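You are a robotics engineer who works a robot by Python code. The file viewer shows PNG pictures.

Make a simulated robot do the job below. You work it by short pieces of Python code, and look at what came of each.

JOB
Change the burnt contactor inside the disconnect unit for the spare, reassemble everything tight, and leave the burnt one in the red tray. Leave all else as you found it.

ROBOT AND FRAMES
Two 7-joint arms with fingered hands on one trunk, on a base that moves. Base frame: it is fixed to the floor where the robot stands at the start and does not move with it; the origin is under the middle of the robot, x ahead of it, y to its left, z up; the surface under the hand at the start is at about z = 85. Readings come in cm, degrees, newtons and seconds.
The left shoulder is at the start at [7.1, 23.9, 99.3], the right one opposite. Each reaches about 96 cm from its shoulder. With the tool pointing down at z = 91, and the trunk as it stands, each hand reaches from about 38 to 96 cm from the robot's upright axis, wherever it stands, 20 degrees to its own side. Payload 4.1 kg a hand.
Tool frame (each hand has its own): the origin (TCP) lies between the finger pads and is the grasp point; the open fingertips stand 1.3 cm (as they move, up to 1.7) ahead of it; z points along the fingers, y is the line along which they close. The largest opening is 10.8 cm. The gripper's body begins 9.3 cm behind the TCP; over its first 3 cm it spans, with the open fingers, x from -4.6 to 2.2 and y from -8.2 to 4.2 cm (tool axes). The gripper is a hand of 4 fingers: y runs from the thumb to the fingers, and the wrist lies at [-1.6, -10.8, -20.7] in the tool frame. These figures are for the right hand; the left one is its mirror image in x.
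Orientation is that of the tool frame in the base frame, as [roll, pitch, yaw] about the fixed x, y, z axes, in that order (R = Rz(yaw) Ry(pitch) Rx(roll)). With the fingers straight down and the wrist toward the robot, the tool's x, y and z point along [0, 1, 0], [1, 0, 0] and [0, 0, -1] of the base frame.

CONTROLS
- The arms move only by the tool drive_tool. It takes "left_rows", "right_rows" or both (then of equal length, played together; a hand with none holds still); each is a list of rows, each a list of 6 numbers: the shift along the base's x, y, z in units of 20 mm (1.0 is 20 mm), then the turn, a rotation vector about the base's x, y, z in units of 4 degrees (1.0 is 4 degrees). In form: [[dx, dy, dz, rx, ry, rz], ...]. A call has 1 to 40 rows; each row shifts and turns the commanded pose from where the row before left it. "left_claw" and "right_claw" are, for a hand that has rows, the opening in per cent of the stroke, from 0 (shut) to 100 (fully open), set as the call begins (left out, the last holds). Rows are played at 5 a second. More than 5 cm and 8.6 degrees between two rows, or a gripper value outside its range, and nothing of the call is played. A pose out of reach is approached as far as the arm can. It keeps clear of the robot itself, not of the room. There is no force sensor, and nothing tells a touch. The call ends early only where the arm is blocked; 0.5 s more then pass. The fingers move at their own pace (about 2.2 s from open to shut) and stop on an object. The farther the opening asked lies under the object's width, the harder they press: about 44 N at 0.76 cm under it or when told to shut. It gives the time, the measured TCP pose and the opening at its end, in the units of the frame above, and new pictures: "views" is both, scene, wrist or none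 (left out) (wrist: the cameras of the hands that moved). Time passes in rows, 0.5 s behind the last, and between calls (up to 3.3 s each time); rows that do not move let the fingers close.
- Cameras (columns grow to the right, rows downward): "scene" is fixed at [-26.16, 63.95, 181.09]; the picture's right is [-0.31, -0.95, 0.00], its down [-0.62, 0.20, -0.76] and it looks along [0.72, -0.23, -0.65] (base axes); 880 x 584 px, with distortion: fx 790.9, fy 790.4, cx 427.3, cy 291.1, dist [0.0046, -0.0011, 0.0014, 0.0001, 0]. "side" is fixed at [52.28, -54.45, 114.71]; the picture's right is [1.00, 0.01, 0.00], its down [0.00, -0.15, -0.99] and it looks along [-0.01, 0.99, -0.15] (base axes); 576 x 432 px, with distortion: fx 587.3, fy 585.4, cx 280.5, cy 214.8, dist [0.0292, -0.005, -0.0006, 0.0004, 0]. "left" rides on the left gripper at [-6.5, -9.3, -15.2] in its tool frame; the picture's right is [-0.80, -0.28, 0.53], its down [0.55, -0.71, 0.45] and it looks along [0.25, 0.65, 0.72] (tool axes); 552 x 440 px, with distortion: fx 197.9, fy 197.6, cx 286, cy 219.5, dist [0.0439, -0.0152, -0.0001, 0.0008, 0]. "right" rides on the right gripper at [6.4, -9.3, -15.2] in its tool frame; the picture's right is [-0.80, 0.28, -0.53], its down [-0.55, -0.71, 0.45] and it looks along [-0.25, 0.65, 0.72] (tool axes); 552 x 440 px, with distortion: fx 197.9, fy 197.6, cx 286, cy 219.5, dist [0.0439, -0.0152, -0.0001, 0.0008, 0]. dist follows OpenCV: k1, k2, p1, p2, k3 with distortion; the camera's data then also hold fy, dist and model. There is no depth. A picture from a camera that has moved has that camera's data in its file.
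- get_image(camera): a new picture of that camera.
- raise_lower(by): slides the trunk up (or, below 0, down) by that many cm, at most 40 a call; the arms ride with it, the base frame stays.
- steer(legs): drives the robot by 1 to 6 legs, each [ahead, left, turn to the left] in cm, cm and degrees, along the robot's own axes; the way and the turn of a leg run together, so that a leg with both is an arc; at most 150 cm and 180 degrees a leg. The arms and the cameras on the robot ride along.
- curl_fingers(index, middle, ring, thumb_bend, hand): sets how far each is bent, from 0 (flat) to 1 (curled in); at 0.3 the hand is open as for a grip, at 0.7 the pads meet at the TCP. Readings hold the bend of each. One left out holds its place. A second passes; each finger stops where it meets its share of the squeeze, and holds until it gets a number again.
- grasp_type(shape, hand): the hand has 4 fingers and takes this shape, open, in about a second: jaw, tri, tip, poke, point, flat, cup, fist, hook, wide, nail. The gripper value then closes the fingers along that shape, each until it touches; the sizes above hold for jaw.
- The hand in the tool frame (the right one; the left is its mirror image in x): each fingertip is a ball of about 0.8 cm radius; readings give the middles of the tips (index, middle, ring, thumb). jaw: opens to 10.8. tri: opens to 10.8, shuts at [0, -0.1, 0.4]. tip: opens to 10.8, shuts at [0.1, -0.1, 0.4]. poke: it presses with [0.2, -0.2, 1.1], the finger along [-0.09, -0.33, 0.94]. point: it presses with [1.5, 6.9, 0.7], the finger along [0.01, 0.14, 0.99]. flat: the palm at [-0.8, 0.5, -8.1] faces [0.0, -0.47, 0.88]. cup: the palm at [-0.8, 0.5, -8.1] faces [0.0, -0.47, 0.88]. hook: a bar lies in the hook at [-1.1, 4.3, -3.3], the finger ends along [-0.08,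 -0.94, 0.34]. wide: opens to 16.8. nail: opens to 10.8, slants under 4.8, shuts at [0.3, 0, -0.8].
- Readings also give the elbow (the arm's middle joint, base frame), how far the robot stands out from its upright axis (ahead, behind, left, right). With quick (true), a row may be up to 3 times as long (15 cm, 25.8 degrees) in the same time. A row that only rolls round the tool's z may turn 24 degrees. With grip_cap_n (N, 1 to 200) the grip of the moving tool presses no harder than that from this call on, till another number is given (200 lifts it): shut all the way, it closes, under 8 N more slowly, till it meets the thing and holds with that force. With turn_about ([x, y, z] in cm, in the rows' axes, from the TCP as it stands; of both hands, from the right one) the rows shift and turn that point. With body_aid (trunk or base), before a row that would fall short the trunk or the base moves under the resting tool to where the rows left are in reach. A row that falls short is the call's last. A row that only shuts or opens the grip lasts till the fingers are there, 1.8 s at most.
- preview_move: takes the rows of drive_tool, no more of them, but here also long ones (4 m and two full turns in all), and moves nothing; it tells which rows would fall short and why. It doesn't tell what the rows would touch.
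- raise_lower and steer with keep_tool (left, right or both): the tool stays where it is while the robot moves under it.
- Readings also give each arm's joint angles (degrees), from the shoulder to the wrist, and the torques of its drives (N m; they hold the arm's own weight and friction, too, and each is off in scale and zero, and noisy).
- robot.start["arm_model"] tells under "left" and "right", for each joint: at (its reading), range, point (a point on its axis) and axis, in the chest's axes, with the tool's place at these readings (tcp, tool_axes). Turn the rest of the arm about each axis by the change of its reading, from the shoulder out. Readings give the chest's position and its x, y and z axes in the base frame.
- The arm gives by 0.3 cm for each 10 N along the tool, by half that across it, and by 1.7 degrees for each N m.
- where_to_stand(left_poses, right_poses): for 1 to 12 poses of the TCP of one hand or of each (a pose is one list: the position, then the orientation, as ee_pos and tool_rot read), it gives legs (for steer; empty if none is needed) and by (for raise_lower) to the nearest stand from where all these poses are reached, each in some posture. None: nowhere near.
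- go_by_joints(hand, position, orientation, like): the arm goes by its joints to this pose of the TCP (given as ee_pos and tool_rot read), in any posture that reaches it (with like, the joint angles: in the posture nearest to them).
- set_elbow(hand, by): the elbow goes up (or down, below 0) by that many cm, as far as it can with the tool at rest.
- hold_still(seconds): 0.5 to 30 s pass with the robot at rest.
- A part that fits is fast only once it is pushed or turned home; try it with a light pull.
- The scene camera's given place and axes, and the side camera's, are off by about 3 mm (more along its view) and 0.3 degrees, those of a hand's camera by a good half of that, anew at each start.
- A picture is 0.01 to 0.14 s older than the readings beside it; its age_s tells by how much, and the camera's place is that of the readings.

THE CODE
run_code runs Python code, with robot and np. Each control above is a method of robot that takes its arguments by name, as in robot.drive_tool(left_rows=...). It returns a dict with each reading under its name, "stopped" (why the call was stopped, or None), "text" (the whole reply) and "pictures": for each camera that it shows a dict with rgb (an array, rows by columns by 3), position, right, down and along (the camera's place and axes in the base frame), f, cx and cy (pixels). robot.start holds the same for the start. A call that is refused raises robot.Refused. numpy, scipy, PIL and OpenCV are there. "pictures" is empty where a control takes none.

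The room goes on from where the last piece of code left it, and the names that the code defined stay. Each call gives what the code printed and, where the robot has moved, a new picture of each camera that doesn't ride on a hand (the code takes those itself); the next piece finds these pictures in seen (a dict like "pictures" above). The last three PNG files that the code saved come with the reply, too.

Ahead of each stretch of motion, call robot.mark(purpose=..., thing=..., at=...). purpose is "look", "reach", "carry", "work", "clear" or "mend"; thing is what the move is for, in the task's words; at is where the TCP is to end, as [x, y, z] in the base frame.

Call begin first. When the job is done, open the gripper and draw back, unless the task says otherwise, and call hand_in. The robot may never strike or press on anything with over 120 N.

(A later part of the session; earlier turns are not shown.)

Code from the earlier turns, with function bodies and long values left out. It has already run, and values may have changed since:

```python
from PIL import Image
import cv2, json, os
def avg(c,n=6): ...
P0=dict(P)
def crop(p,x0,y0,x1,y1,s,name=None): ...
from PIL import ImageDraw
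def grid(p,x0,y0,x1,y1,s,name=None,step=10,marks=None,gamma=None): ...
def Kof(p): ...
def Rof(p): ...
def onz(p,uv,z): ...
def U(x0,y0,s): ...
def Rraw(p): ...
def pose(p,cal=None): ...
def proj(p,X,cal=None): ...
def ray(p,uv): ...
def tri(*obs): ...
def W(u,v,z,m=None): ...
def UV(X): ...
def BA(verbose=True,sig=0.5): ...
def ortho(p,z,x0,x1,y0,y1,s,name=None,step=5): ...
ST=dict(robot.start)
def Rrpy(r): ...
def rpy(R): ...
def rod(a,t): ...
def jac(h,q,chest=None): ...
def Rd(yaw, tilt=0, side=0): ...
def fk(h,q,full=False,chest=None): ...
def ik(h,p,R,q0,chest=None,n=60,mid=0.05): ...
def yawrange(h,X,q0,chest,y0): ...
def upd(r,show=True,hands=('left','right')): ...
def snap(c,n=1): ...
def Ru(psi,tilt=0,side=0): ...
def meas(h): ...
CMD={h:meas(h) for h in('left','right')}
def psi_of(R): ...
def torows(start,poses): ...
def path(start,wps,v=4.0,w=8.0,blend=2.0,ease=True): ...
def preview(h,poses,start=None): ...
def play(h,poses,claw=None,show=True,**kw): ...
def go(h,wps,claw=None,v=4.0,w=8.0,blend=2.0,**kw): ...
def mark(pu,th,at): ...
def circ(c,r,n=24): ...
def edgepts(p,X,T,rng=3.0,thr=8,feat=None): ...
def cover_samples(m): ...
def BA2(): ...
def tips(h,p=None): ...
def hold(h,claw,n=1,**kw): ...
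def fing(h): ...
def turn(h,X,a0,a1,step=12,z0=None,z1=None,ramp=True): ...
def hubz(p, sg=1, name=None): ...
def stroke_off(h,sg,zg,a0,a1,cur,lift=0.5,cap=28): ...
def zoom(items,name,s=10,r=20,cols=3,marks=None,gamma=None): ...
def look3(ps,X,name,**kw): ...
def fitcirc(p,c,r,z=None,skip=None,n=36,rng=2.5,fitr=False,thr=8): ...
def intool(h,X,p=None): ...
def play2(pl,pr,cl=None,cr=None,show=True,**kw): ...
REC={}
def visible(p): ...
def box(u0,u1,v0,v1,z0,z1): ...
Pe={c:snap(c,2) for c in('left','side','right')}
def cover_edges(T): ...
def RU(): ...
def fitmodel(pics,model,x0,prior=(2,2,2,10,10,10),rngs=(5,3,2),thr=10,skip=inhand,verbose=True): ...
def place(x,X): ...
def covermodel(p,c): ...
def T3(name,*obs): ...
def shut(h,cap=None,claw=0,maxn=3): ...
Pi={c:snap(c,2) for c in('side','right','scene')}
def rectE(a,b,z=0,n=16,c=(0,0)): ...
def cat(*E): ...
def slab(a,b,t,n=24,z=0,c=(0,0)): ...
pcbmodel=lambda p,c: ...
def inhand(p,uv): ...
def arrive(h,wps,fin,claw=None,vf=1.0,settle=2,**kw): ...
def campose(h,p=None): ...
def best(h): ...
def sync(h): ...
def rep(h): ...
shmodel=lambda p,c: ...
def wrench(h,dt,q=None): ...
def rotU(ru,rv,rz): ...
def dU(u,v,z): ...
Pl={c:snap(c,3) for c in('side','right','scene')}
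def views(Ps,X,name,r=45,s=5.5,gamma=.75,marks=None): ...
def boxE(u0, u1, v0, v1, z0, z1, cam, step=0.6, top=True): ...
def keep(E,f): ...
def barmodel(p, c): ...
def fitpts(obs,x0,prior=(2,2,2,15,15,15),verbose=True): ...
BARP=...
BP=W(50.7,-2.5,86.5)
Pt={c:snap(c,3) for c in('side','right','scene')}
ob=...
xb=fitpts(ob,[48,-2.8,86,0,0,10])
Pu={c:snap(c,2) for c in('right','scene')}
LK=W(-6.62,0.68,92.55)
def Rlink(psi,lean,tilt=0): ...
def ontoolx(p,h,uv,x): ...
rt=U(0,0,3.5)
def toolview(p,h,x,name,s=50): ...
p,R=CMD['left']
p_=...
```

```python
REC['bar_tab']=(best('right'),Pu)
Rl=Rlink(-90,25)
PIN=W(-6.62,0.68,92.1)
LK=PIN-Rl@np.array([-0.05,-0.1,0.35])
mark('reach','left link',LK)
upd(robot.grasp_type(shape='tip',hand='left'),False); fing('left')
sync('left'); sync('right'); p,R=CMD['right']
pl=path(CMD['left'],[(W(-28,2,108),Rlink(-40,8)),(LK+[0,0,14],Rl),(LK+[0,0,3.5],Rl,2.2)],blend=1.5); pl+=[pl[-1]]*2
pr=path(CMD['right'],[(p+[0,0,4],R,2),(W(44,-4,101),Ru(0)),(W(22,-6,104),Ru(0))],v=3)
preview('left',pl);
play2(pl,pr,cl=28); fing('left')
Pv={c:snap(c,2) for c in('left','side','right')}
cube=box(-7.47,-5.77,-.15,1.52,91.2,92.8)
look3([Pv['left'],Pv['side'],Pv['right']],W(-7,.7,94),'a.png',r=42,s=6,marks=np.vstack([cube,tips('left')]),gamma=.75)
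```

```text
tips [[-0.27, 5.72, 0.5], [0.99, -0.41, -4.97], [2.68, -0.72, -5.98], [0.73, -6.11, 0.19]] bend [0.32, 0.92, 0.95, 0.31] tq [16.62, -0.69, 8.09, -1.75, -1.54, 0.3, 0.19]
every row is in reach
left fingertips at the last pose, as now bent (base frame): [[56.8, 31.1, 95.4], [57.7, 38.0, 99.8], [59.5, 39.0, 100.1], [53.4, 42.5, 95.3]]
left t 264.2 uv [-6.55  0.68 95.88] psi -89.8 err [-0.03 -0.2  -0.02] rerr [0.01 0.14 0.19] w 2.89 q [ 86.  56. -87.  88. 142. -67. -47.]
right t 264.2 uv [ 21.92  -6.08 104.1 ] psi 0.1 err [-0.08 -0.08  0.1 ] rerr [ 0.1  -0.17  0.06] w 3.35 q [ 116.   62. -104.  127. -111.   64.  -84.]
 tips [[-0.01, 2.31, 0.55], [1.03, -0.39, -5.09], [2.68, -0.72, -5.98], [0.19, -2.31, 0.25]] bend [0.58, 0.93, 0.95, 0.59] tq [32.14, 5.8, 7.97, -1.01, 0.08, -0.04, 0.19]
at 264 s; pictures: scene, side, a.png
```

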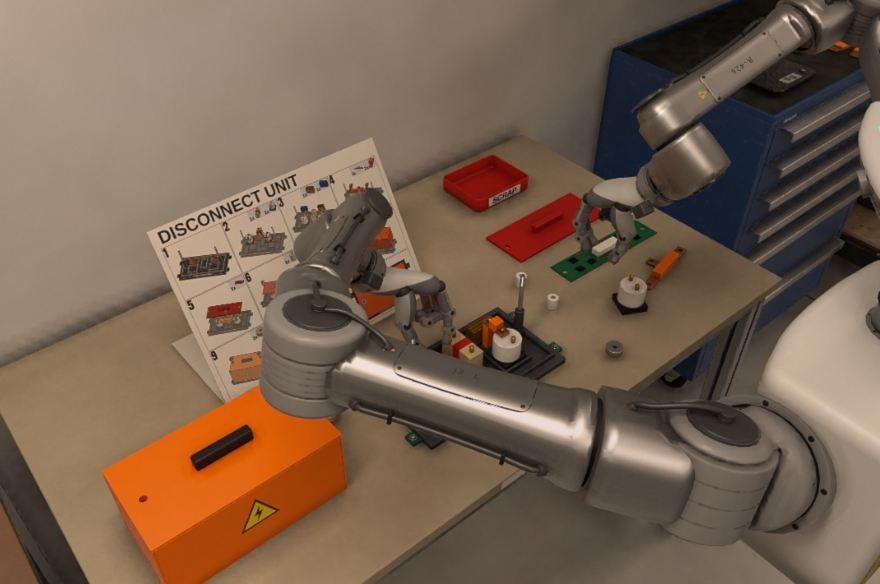

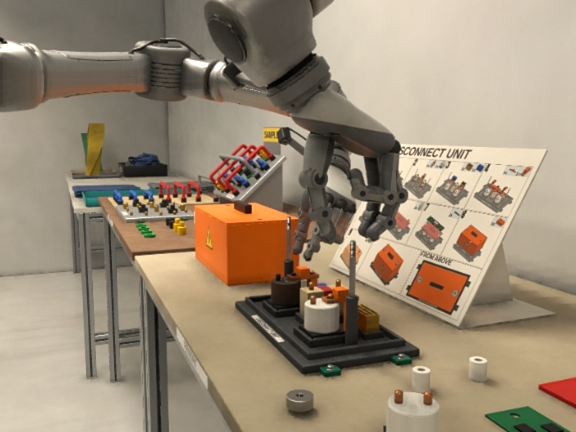

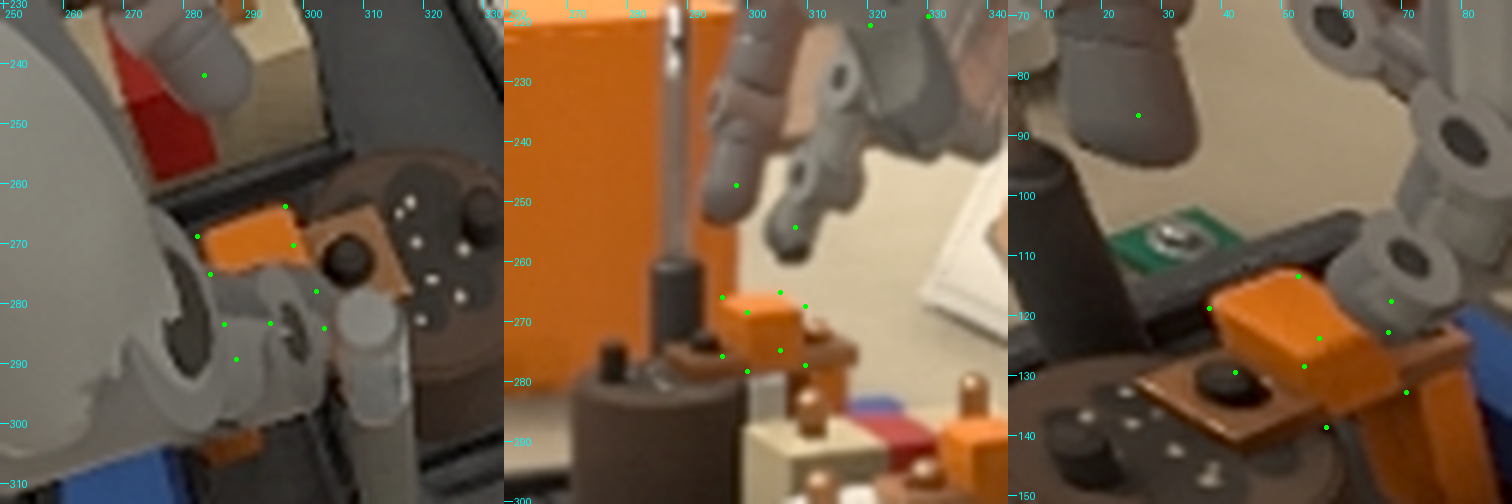

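```python
go('left',[(LK+dU(0,.2,0),Rl)],v=1.0,blend=1)
TQL=np.array(ST['left_joint torques'])
hold('left',0,n=4,grip_cap_n=12); fing('left')
Pw={c:snap(c,2) for c in('left','side','right')}
REC['link_on']=(best('left'),Pw,CMD['left'])
look3([Pw['left'],Pw['side'],Pw['right']],W(-6.6,.7,92.5),'a.png',r=30,s=8,marks=np.vstack([cube,tips('left')]),gamma=.75)
```

```text
left t 265.5 uv [-6.58  0.77 92.32] psi -89.8 err [-0.06 -0.31 -0.08] rerr [-0.02  0.19  0.19] w 2.89 q [ 82.  55. -87.  87. 140. -66. -49.]
left t 267.2 uv [-6.58  0.76 92.33] psi -89.8 err [-0.06 -0.31 -0.07] rerr [-0.    0.18  0.19] w 1.66 q [ 82.  55. -87.  87. 140. -66. -49.]
 tips [[-0.09, 1.3, 0.4], [0.9, -0.32, -5.94], [2.8, -0.66, -6.81], [0.02, -1.52, 0.36]] bend [0.66, 0.98, 1.0, 0.64] tq [33.31, 6.53, 7.9, -0.71, 0.21, -0.08, 0.2]
at 267 s; pictures: scene, side, a.png
```

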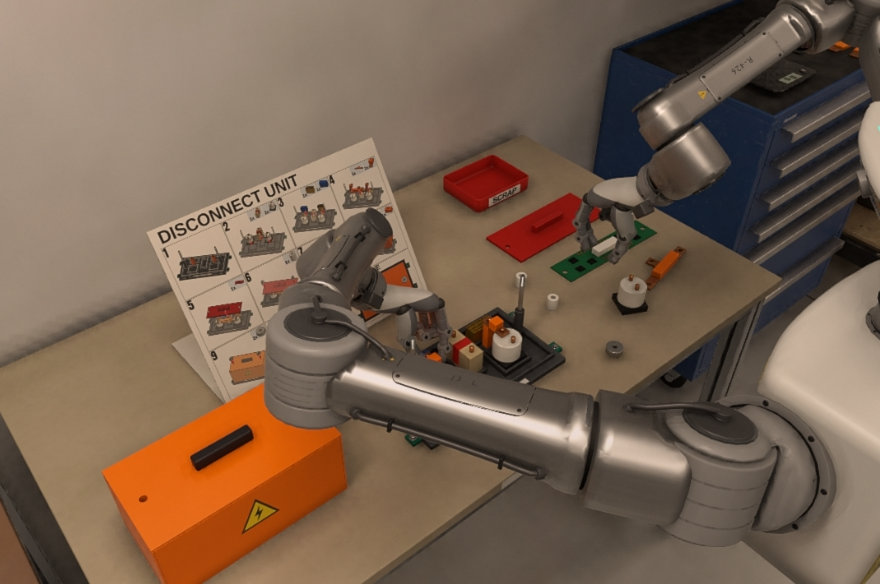

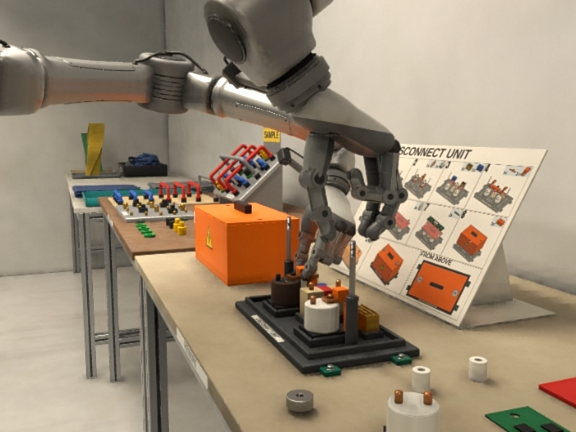

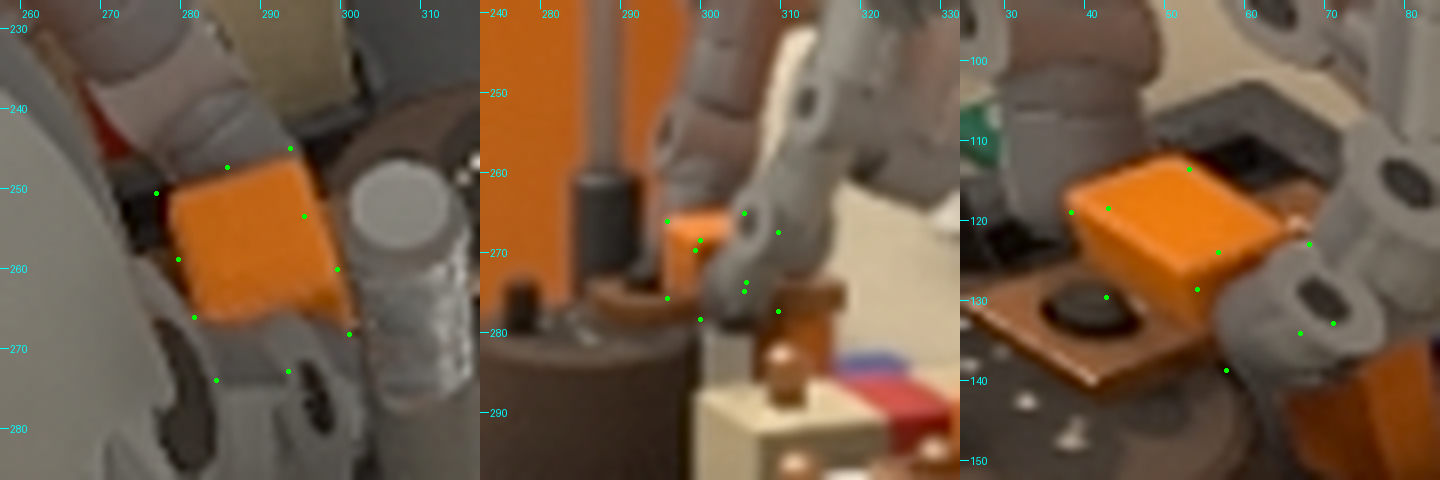

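```python
mark('carry','left link',W(-30,4,108))
p,R=CMD['left']
go('left',[(p+dU(0.05,0,2.2),R)],v=0.5,blend=1); fing('left')
Px={c:snap(c,3) for c in('left','side','right')}
REC['link_up']=(best('left'),Px,CMD['left'])
look3([Px['left'],Px['side'],Px['right']],W(-6.6,.7,93.5),'a.png',r=36,s=7,gamma=.75)
```

```text
left t 268.9 uv [-6.56  0.89 94.44] psi -89.8 err [-0.09 -0.18 -0.15] rerr [0.02 0.15 0.21] w 1.59 q [ 84.  55. -87.  88. 142. -67. -48.]
 tips [[-0.09, 1.3, 0.4], [0.87, -0.22, -6.24], [2.72, -0.48, -7.07], [0.02, -1.52, 0.36]] bend [0.66, 1.0, 1.0, 0.64] tq [32.61, 5.62, 7.81, -1.15, 0.22, -0.12, 0.17]
at 269 s; pictures: scene, side, a.png
```

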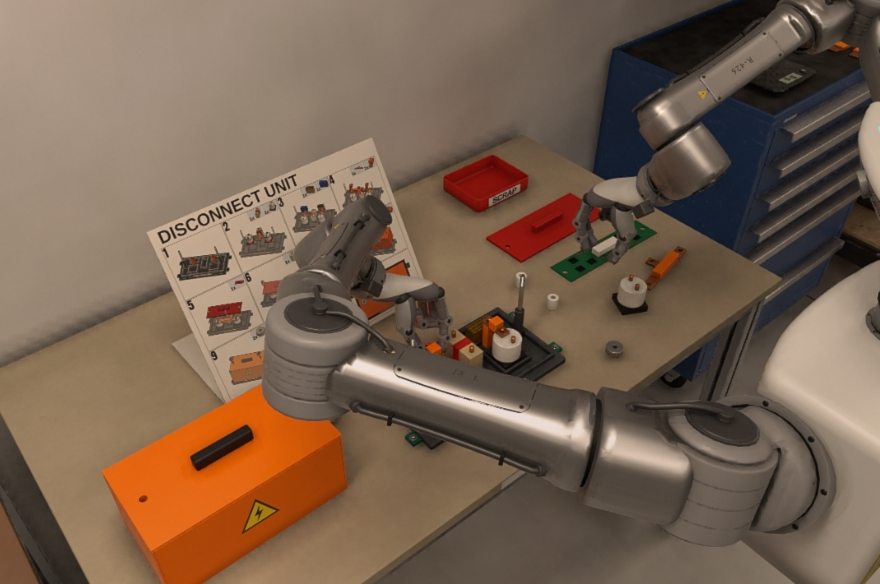

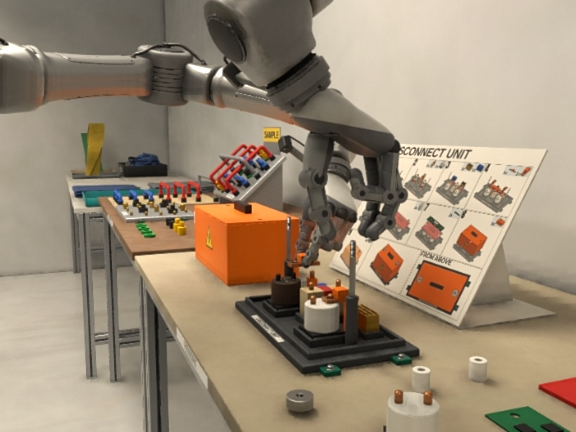

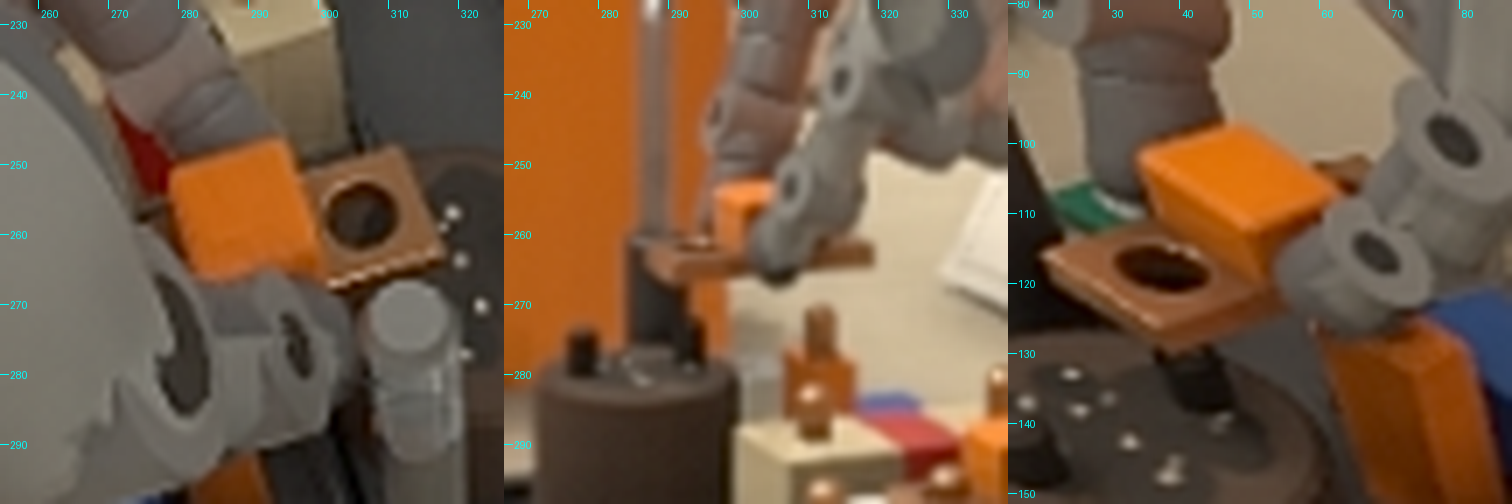

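```python
p,R=CMD['left']
LPARK=W(-37,2,106)
arrive('left',[(p+[0,0,10.5],R,2.0),(LPARK,R,3.0)],None,blend=2); fing('left')
Py={c:snap(c,3) for c in('left','side','right','scene')}
sc=U(390,290,7); S=Pt['scene']
for n,uv in[('fuse NL',(556,478)),('fuse NR',(655,430)),('fuse FL',(367,322)),('fuse FR',(460,270))]: print(n,UV(onz(S,sc(*uv),91.2)))
mkC=np.vstack([circ(W(-6.62,-2.22,91.2),2.22,16),box(-7.37,-5.87,1.55,3.05,91.2,91.2),box(-1.55,1.5,-1.9,4.7,91.2,91.2),box(-9.07,-4.17,-4.67,.23,87.3,87.3)])
look3([Py['side'],Py['scene'],Py['right']],W(-5,0,90),'a.png',r=42,s=6,marks=mkC,gamma=.7)
look3([Px['left'],Pv['left']],W(-5,0,90),'b.png',r=70,s=5,marks=mkC,gamma=.7)
```

```text
left t 274.0 uv [-37.17   1.63 105.91] psi -89.8 err [-0.17 -0.37 -0.09] rerr [-0.02  0.17  0.2 ] w 1.52 q [  85.   70.  -83.   56.  144. -107.  -71.]
 tips [[-0.09, 1.3, 0.4], [0.87, -0.22, -6.24], [2.72, -0.48, -7.07], [0.02, -1.52, 0.36]] bend [0.66, 1.0, 1.0, 0.64] tq [31.27, 6.61, 6.09, -1.62, 0.0, -0.32, 0.26]
fuse NL [-1.43 -1.88 91.2 ]
fuse NR [ 1.32 -2.17 91.2 ]
fuse FL [-1.49  4.68 91.2 ]
fuse FR [ 1.33  4.64 91.2 ]
at 274 s; pictures: scene, side, a.png, b.png
```

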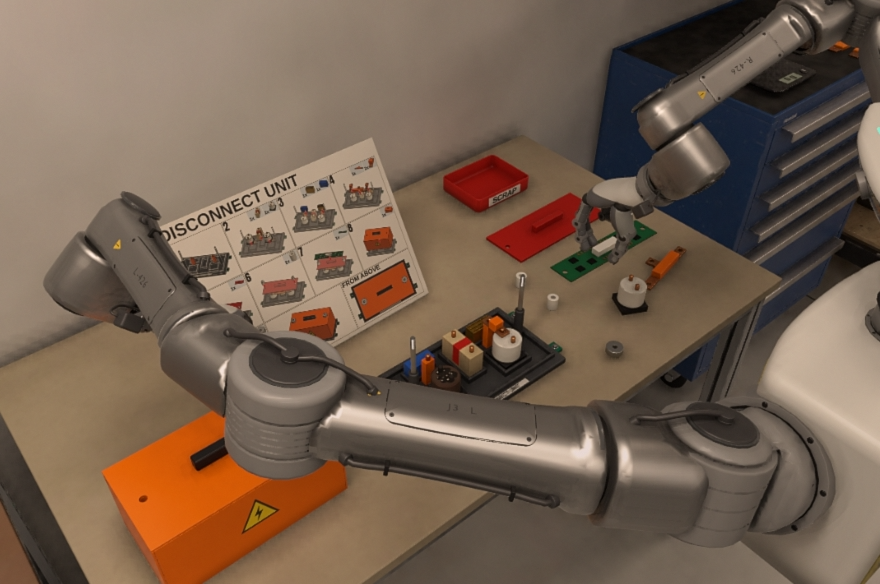

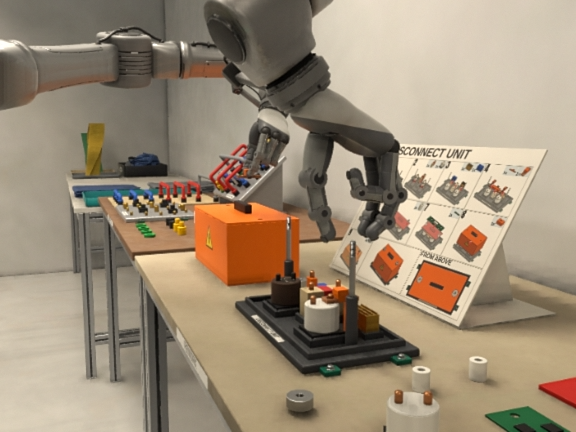

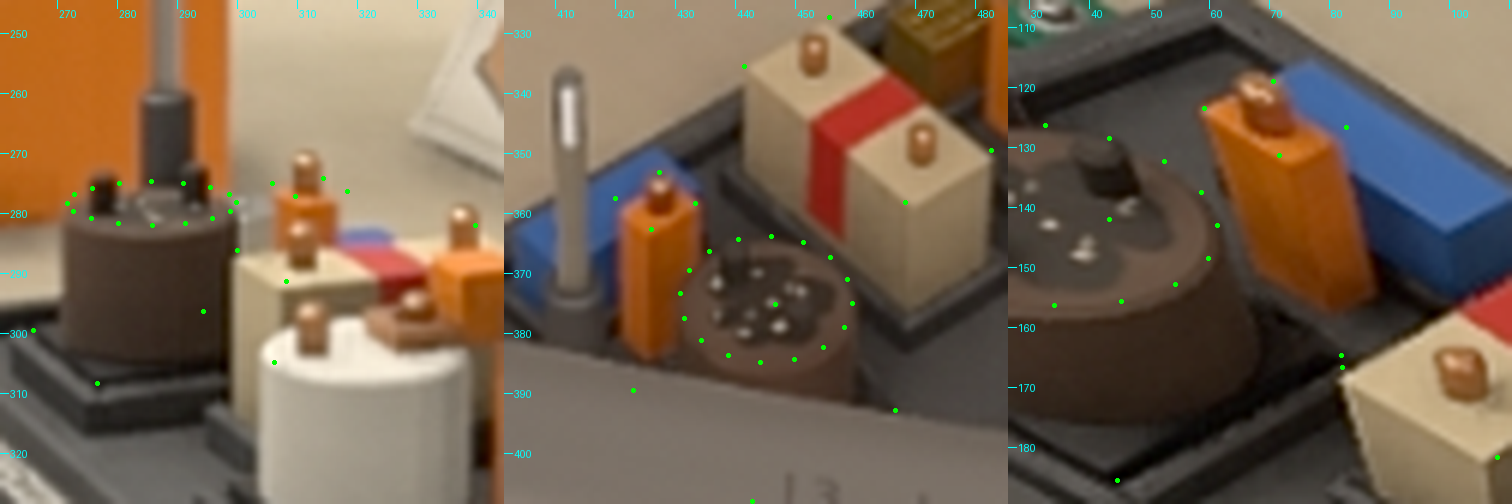

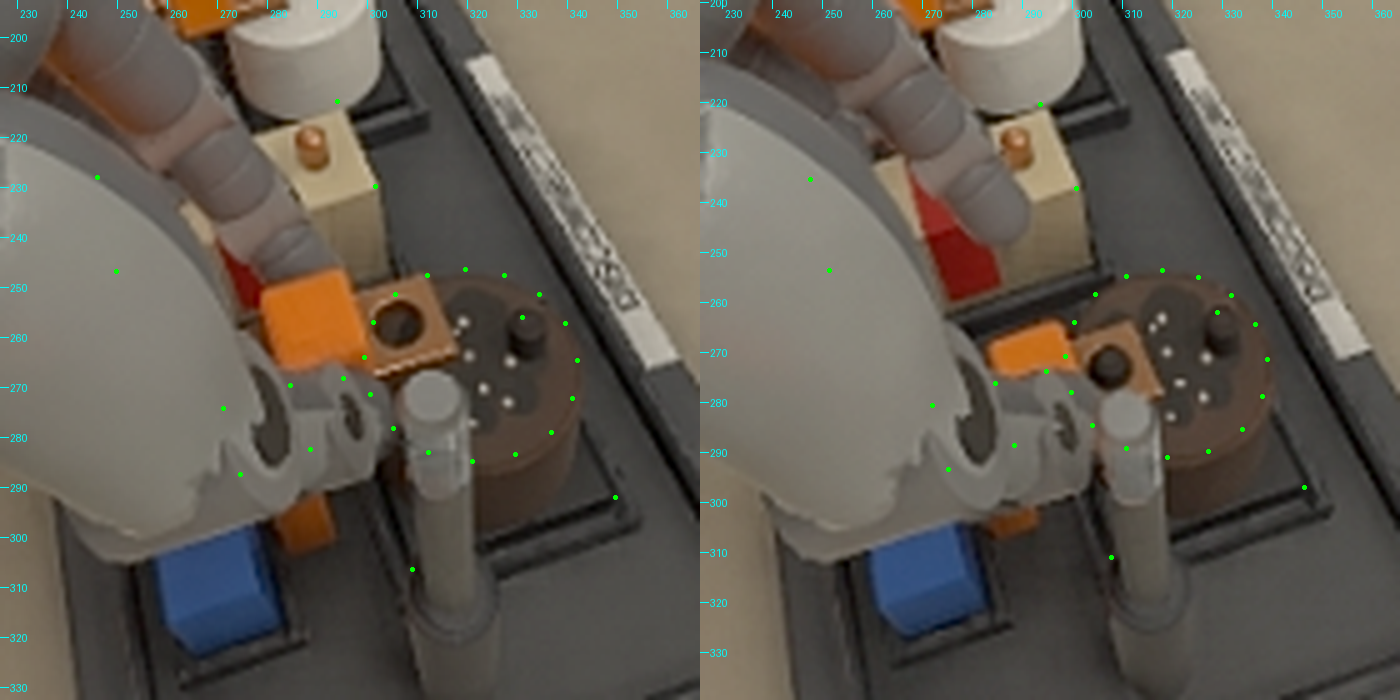

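```python
sync('right')
RC=Ru(-40); CC=W(-6.62,-2.22,90.8); G=CC-RC@np.array([0,0.0,0])
mark('reach','burnt contactor',G)
arrive('right',[(W(0,-4,105),Ru(-30)),(G+[0,0,10],RC,3),(G+[0,0,2.3],RC,2.0)],None,claw=51)
fing('right')
Pz={c:snap(c,2) for c in('side','right','scene','left')}
mkC=np.vstack([circ(W(-6.62,-2.22,91.1),2.22,16),box(-7.2,-6.0,1.7,2.9,91.15,91.15),box(-1.45,1.35,-1.95,4.7,91.15,91.15)])
look3([Pz['right'],Pz['side'],Pz['scene']],W(-5.5,-1,92),'a.png',r=42,s=6,marks=np.vstack([mkC,tips('right')]),gamma=.7)
grid(Pz['left'],0,0,552,440,2,'b.png',20)
```

```text
right t 277.5 uv [-6.62 -2.13 92.81] psi -39.9 err [-0.    0.09 -0.29] rerr [-0.    0.12  0.11] w 5.33 q [ 110.    3. -102.   72.  -94.   86.  -51.]
 tips [[0.87, 3.5, 0.46], [-0.88, 3.5, 0.43], [-2.7, -0.77, -6.03], [-0.31, -3.43, 0.35]] bend [0.5, 0.5, 0.95, 0.51] tq [20.81, 10.96, 7.4, -3.89, -0.31, 0.79, -0.24]
at 277 s; pictures: scene, side, a.png, b.png
```

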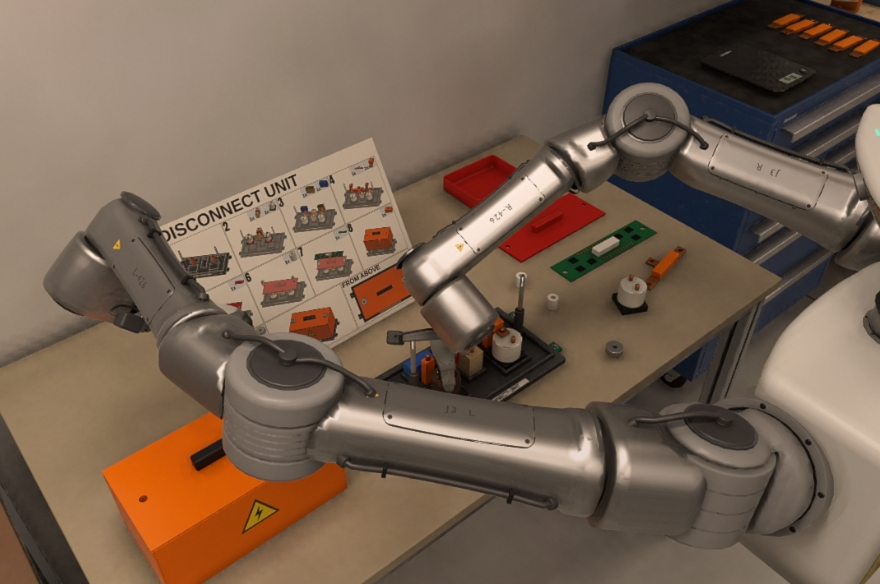

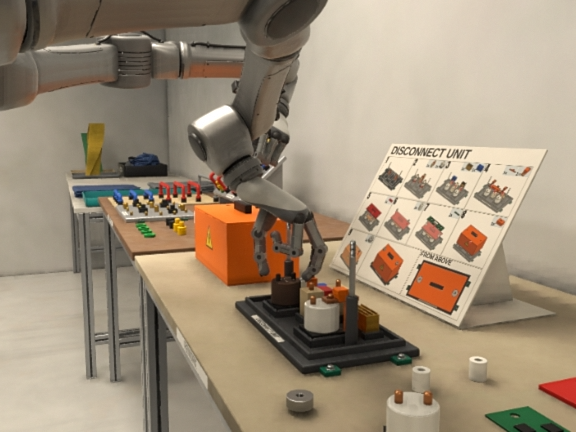

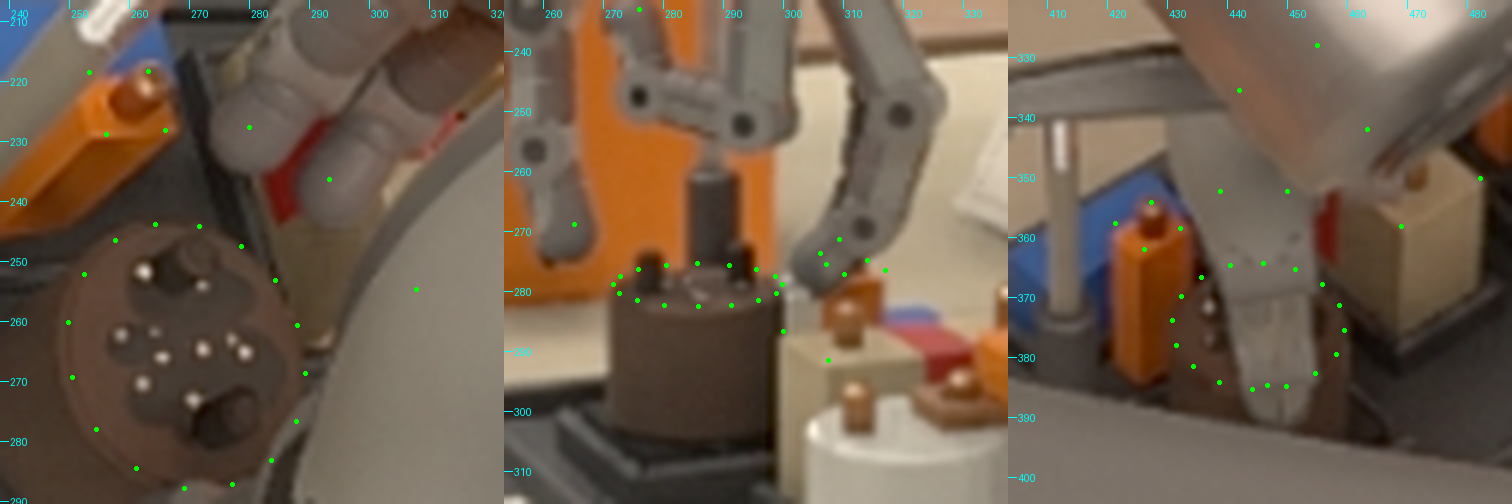

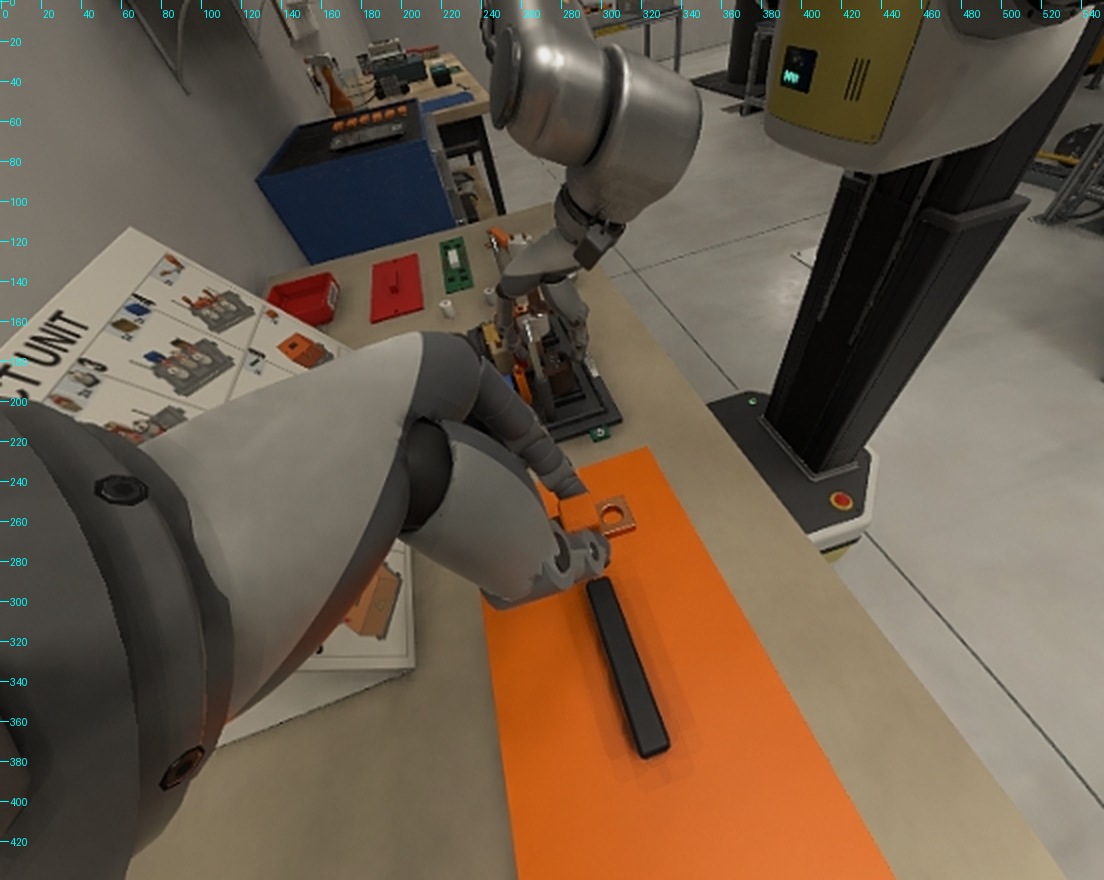

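```python
p,R=CMD['right']
go('right',[(p+dU(0,-.1,-2.02),R)],v=0.6,blend=0); fing('right')
TQ0=np.array(ST['right_joint torques'])
shut('right',25); print(wrench('right',np.array(ST['right_joint torques'])-TQ0)[0])
Q1={c:snap(c,2) for c in('side','right')}
REC['con_on']=(best('right'),Q1,CMD['right'])
mark('work','burnt contactor',G+[0,0,3])
p,R=CMD['right']
go('right',[(p+[0,0,.7],R)],v=0.25,blend=0); fing('right'); print(wrench('right',np.array(ST['right_joint torques'])-TQ0)[0])
Q2={c:snap(c,2) for c in('side','right')}
views([Q1,Q2],W(-6.6,-2.2,89.5),'a.png',r=42,s=6.5,gamma=.65)
```

```text
right t 278.8 uv [-6.6  -2.2  90.79] psi -39.9 err [ 0.02  0.12 -0.29] rerr [0.02 0.16 0.09] w 5.33 q [ 109.    2. -103.   71.  -95.   84.  -50.]
 tips [[0.87, 3.5, 0.46], [-0.88, 3.5, 0.43], [-2.7, -0.77, -6.03], [-0.31, -3.43, 0.35]] bend [0.5, 0.5, 0.95, 0.51] tq [20.61, 10.78, 7.35, -3.8, -0.22, 0.82, -0.16]
right t 280.3 uv [-6.59 -2.23 90.79] psi -39.9 err [ 0.03  0.09 -0.29] rerr [0.02 0.15 0.08] w 3.6 q [ 109.    2. -103.   71.  -95.   85.  -50.]
 tips [[0.99, 2.69, 0.42], [-0.95, 2.64, 0.45], [-2.68, -0.86, -6.68], [-0.22, -2.67, 0.31]] bend [0.56, 0.56, 0.99, 0.55] tq [20.25, 10.38, 7.34, -4.35, -0.44, 0.95, -0.18]
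[-0.04  0.67 -0.26]
right t 281.6 uv [-6.61 -2.19 91.67] psi -39.9 err [ 0.01  0.13 -0.11] rerr [-0.05  0.21  0.07] w 3.6 q [ 110.    3. -102.   72.  -95.   85.  -50.]
 tips [[0.99, 2.69, 0.42], [-0.95, 2.64, 0.45], [-2.69, -0.4, -7.12], [-0.22, -2.67, 0.31]] bend [0.56, 0.55, 1.0, 0.55] tq [21.45, 11.77, 7.94, -4.28, -0.56, 1.0, -0.12]
[0.05 0.64 2.44]
at 282 s; pictures: scene, side, a.png
```

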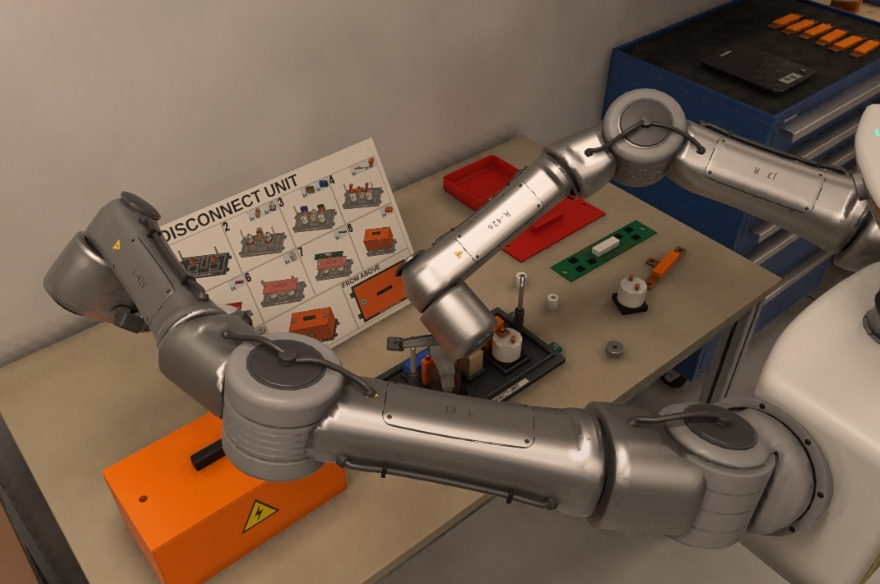

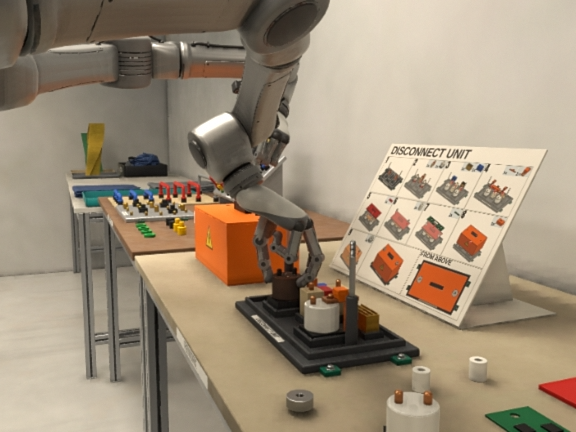

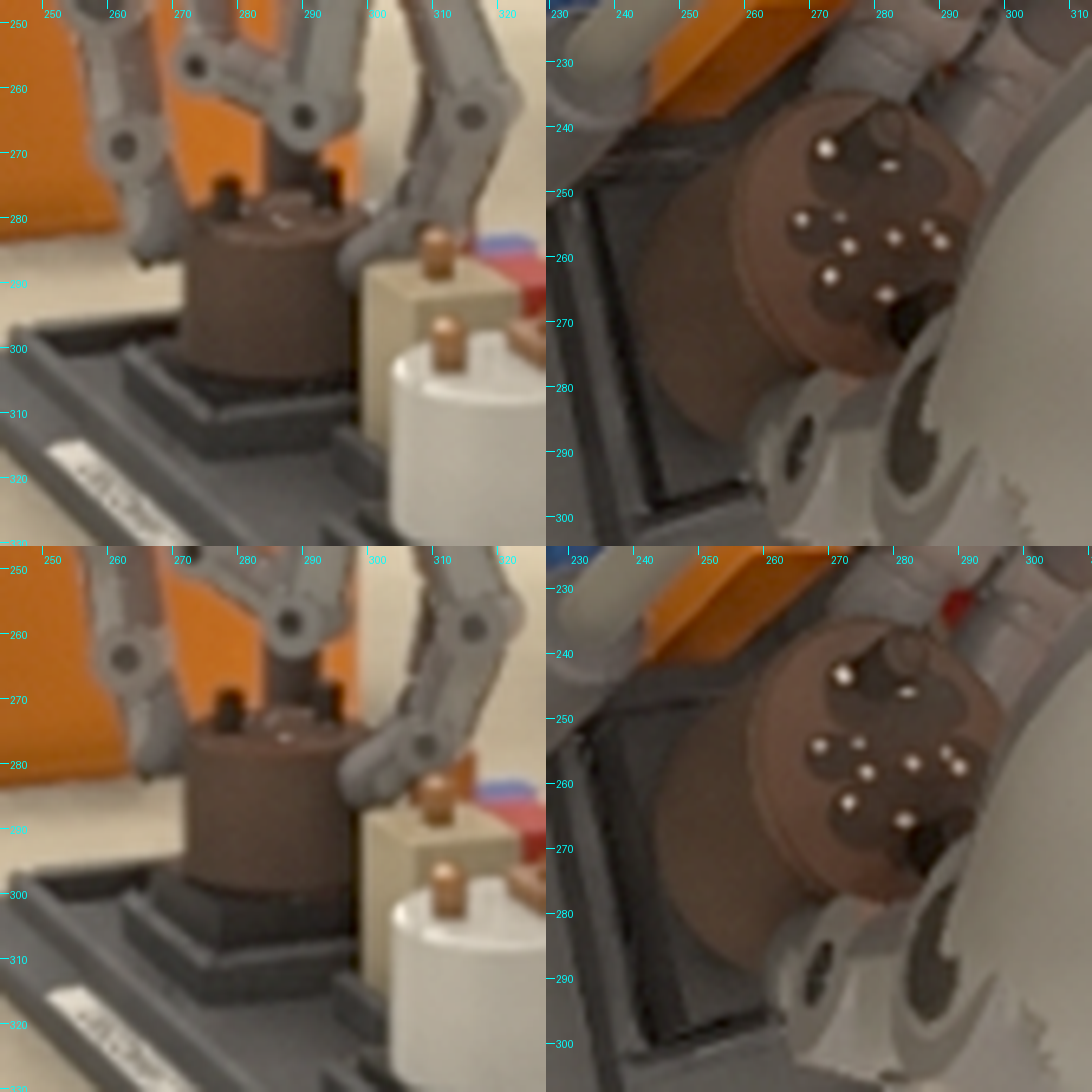

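```python
REC['con_up']=(best('right'),Q2,CMD['right'])
mkT=box(33,48,33.5,45,85,88.5)
look3([Py['scene'],Pl['right'],P0['right']],W(40.5,39,87),'a.png',r=52,s=5,marks=mkT)
for psi in(0,-20):
    r=robot.where_to_stand(right_poses=[list(W(40.5,38.5,z))+list(rpy(Ru(psi))) for z in(91,98)]); print(r['text'])
```

```text
legs: [[22.5, 0.0, 0.0]]
by: 0.0
legs: [[22.5, 0.0, 0.0]]
by: 0.0
at 282 s; pictures: scene, side, a.png
```

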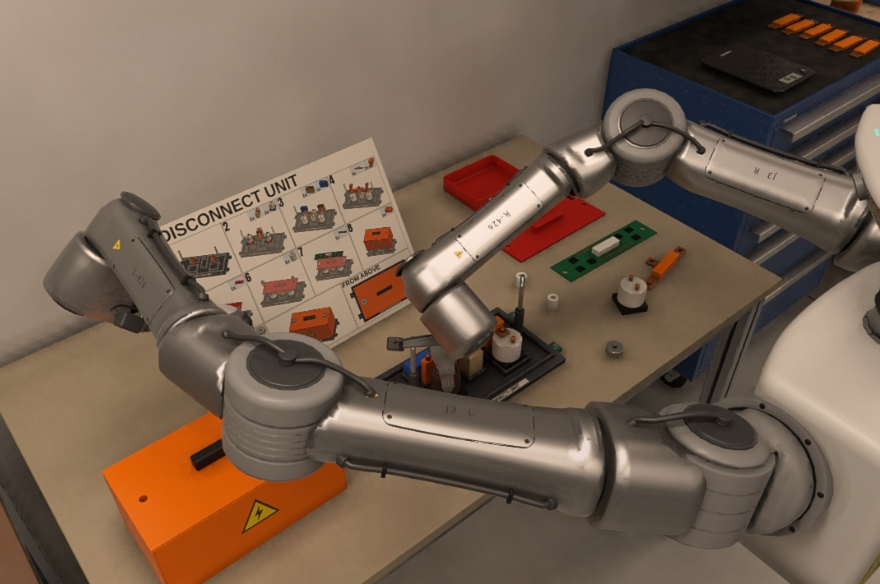

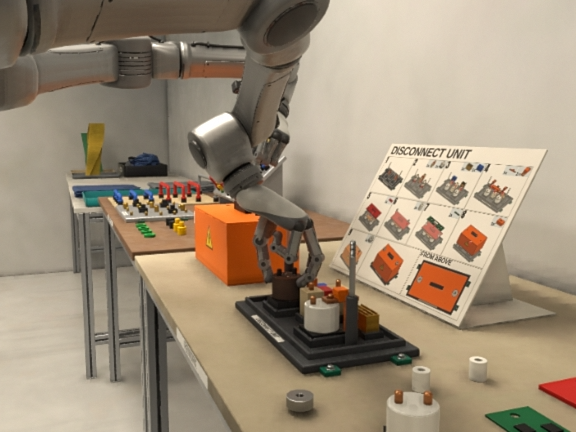

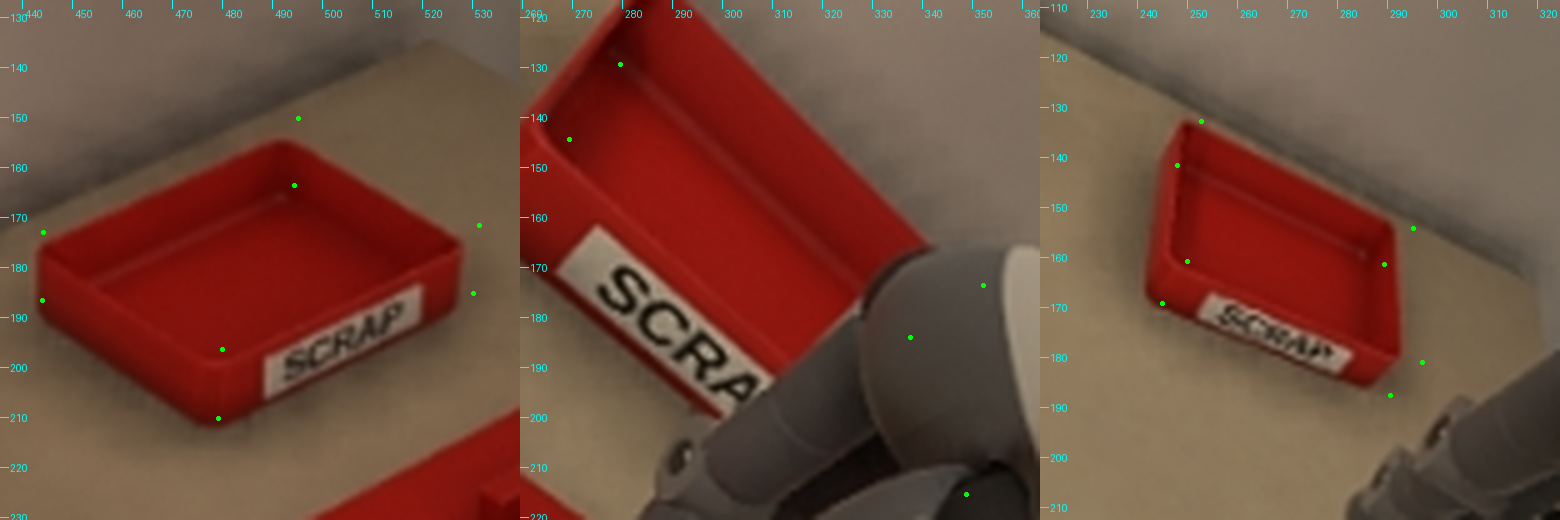

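```python
c0=np.array(ST['chest position']); hd=ST['robot x, y, heading'][2]; print(c0,hd,UV(c0))
TR=W(39.6,38.6,90.0)
for adv in(6,8,10,12,14):
    ch=list(c0+adv*np.array([np.cos(np.radians(hd)),np.sin(np.radians(hd)),0]))+[hd]
    out=[]
    for psi in(0,-15):
        for z in(90,97):
            q,e=ik('right',W(39.6,38.6,z),Ru(psi),[91,55,-114,69,-99,30,-133],ch,n=120); out.append((psi,z,round(e,2),q.round(0).tolist()))
    print(adv,*out,sep='\n   ')
p,R=CMD['right']
for vv in(26,28,30,32):
    print(vv); preview('right',[(p+[0,0,13],R),(W(20,5,105),Ru(-20)),(W(39.6,vv,98),Ru(-15)),(W(39.6,vv,90),Ru(-15))])
```

```text
[  7.24   1.9  119.27] 21.0 [  8.44 -56.56 119.27]
6
   (0, 90, np.float64(5.45), [75.0, 34.0, -70.0, 16.0, -89.0, 45.0, -170.0])
   (0, 97, np.float64(3.98), [80.0, 38.0, -72.0, 22.0, -90.0, 50.0, -170.0])
   (-15, 90, np.float64(0.01), [82.0, 33.0, -102.0, 19.0, -73.0, 42.0, -160.0])
   (-15, 97, np.float64(0.0), [88.0, 37.0, -104.0, 24.0, -73.0, 47.0, -158.0])
8
   (0, 90, np.float64(1.75), [75.0, 40.0, -76.0, 30.0, -90.0, 44.0, -170.0])
   (0, 97, np.float64(1.02), [80.0, 44.0, -76.0, 34.0, -90.0, 49.0, -170.0])
   (-15, 90, np.float64(0.0), [84.0, 39.0, -106.0, 32.0, -78.0, 40.0, -150.0])
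   (-15, 97, np.float64(0.0), [90.0, 43.0, -107.0, 36.0, -77.0, 45.0, -150.0])
10
   (0, 90, np.float64(0.01), [82.0, 46.0, -101.0, 41.0, -73.0, 36.0, -169.0])
   (0, 97, np.float64(0.01), [88.0, 49.0, -101.0, 44.0, -73.0, 41.0, -168.0])
   (-15, 90, np.float64(0.0), [86.0, 43.0, -108.0, 42.0, -83.0, 39.0, -142.0])
   (-15, 97, np.float64(0.0), [92.0, 46.0, -108.0, 45.0, -81.0, 44.0, -143.0])
12
   (0, 90, np.float64(0.0), [84.0, 49.0, -104.0, 49.0, -76.0, 34.0, -162.0])
   (0, 97, np.float64(0.0), [90.0, 52.0, -104.0, 52.0, -75.0, 39.0, -162.0])
   (-15, 90, np.float64(0.0), [88.0, 46.0, -110.0, 50.0, -87.0, 38.0, -135.0])
   (-15, 97, np.float64(0.0), [94.0, 50.0, -110.0, 53.0, -85.0, 43.0, -137.0])
14
   (0, 90, np.float64(0.0), [86.0, 52.0, -107.0, 56.0, -80.0, 32.0, -156.0])
   (0, 97, np.float64(0.0), [91.0, 55.0, -106.0, 58.0, -78.0, 37.0, -157.0])
   (-15, 90, np.float64(0.0), [90.0, 49.0, -111.0, 57.0, -92.0, 38.0, -129.0])
   (-15, 97, np.float64(0.0), [95.0, 52.0, -111.0, 59.0, -88.0, 43.0, -132.0])
26
every row is in reach
right fingertips at the last pose, as now bent (base frame): [[98.2, 3.8, 89.4], [98.4, 1.9, 89.4], [95.6, -0.2, 96.9], [93.0, 2.1, 89.5]]
28
every row is in reach
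right fingertips at the last pose, as now bent (base frame): [[100.1, 4.5, 89.4], [100.3, 2.6, 89.4], [97.4, 0.5, 96.9], [94.9, 2.8, 89.5]]
30
every row is in reach
right fingertips at the last pose, as now bent (base frame): [[102.0, 5.3, 89.4], [102.2, 3.4, 89.4], [99.3, 1.3, 96.9], [96.7, 3.5, 89.5]]
32
every row is in reach
right fingertips at the last pose, as now bent (base frame): [[103.8, 6.0, 89.4], [104.0, 4.1, 89.4], [101.1, 2.0, 96.9], [98.6, 4.2, 89.5]]
at 282 s; pictures: scene, side
```

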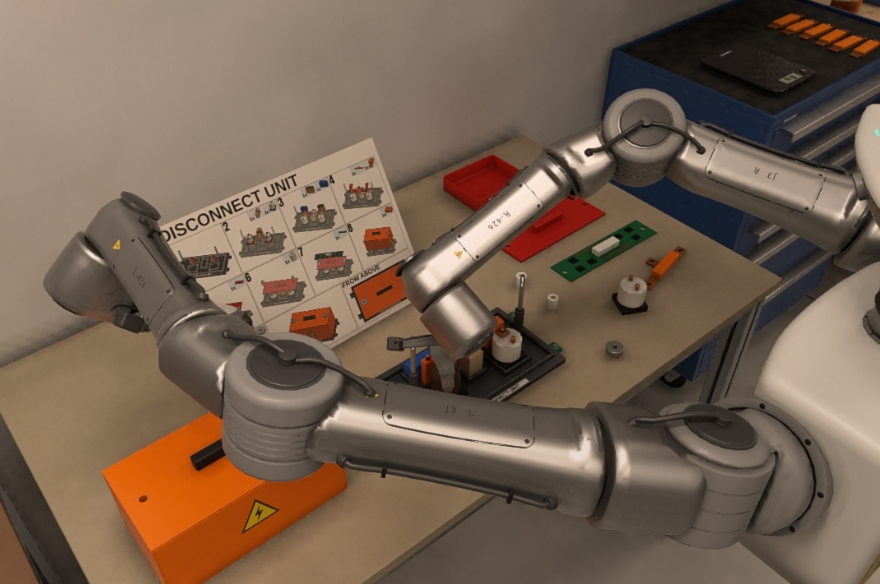

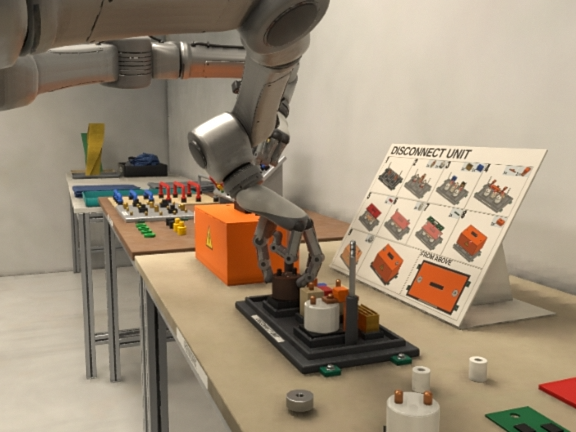

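```python
mark('carry','burnt contactor',TR)
p,R=CMD['right']
ok=arrive('right',[(p+[0,0,6],R,1.5),(p+[0,0,15],R,3),(W(22,6,106),Ru(-35)),(W(39.6,28.6,99),Ru(-30))],None,blend=2,settle=0)
fing('right')
if ok:
    r=upd(robot.steer(legs=[[10,0,0]])); print(r['robot x, y, heading'])
    sync('right'); sync('left')
Q3={c:snap(c,3) for c in('side','right','scene','left')}
mkT=box(32,47,33.2,45,85,88.2)
look3([Q3['scene'],Q3['right'],Q3['left']],W(39.6,39,87),'a.png',r=60,s=4.3,marks=mkT)
zoom([(Px['left'],(292,260)),(Q3['left'],(292,260))],'b.png',r=32,s=8,gamma=.7)
```

```text
right t 286.9 uv [39.61 28.74 98.51] psi -30.5 err [ 0.01  0.14 -0.49] rerr [-0.32  0.54 -0.48] w 3.54 q [  93.   44. -101.   42.  -94.   56. -125.]
 tips [[0.89, 2.71, 0.38], [-0.97, 2.67, 0.46], [-2.69, -0.4, -7.12], [-0.22, -2.67, 0.31]] bend [0.56, 0.56, 1.0, 0.55] tq [28.89, 8.72, 7.32, -4.89, -0.11, -0.39, -0.19]
left t 288.9 pos [54.78, 68.93, 105.9] uv [-36.93  11.96 105.9 ] rot [-179.9, 25.2, 21.3] w 1.53 q [  85.   70.  -83.   57.  144. -107.  -71.]
right t 288.9 pos [107.64, 7.0, 98.54] uv [39.89 38.93 98.54] rot [-179.8, 0.1, 80.6] w 3.54 q [  93.   44. -101.   43.  -94.   56. -125.]
[16.7, 4.69, 20.6]
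at 289 s; pictures: scene, side, a.png, b.png
```

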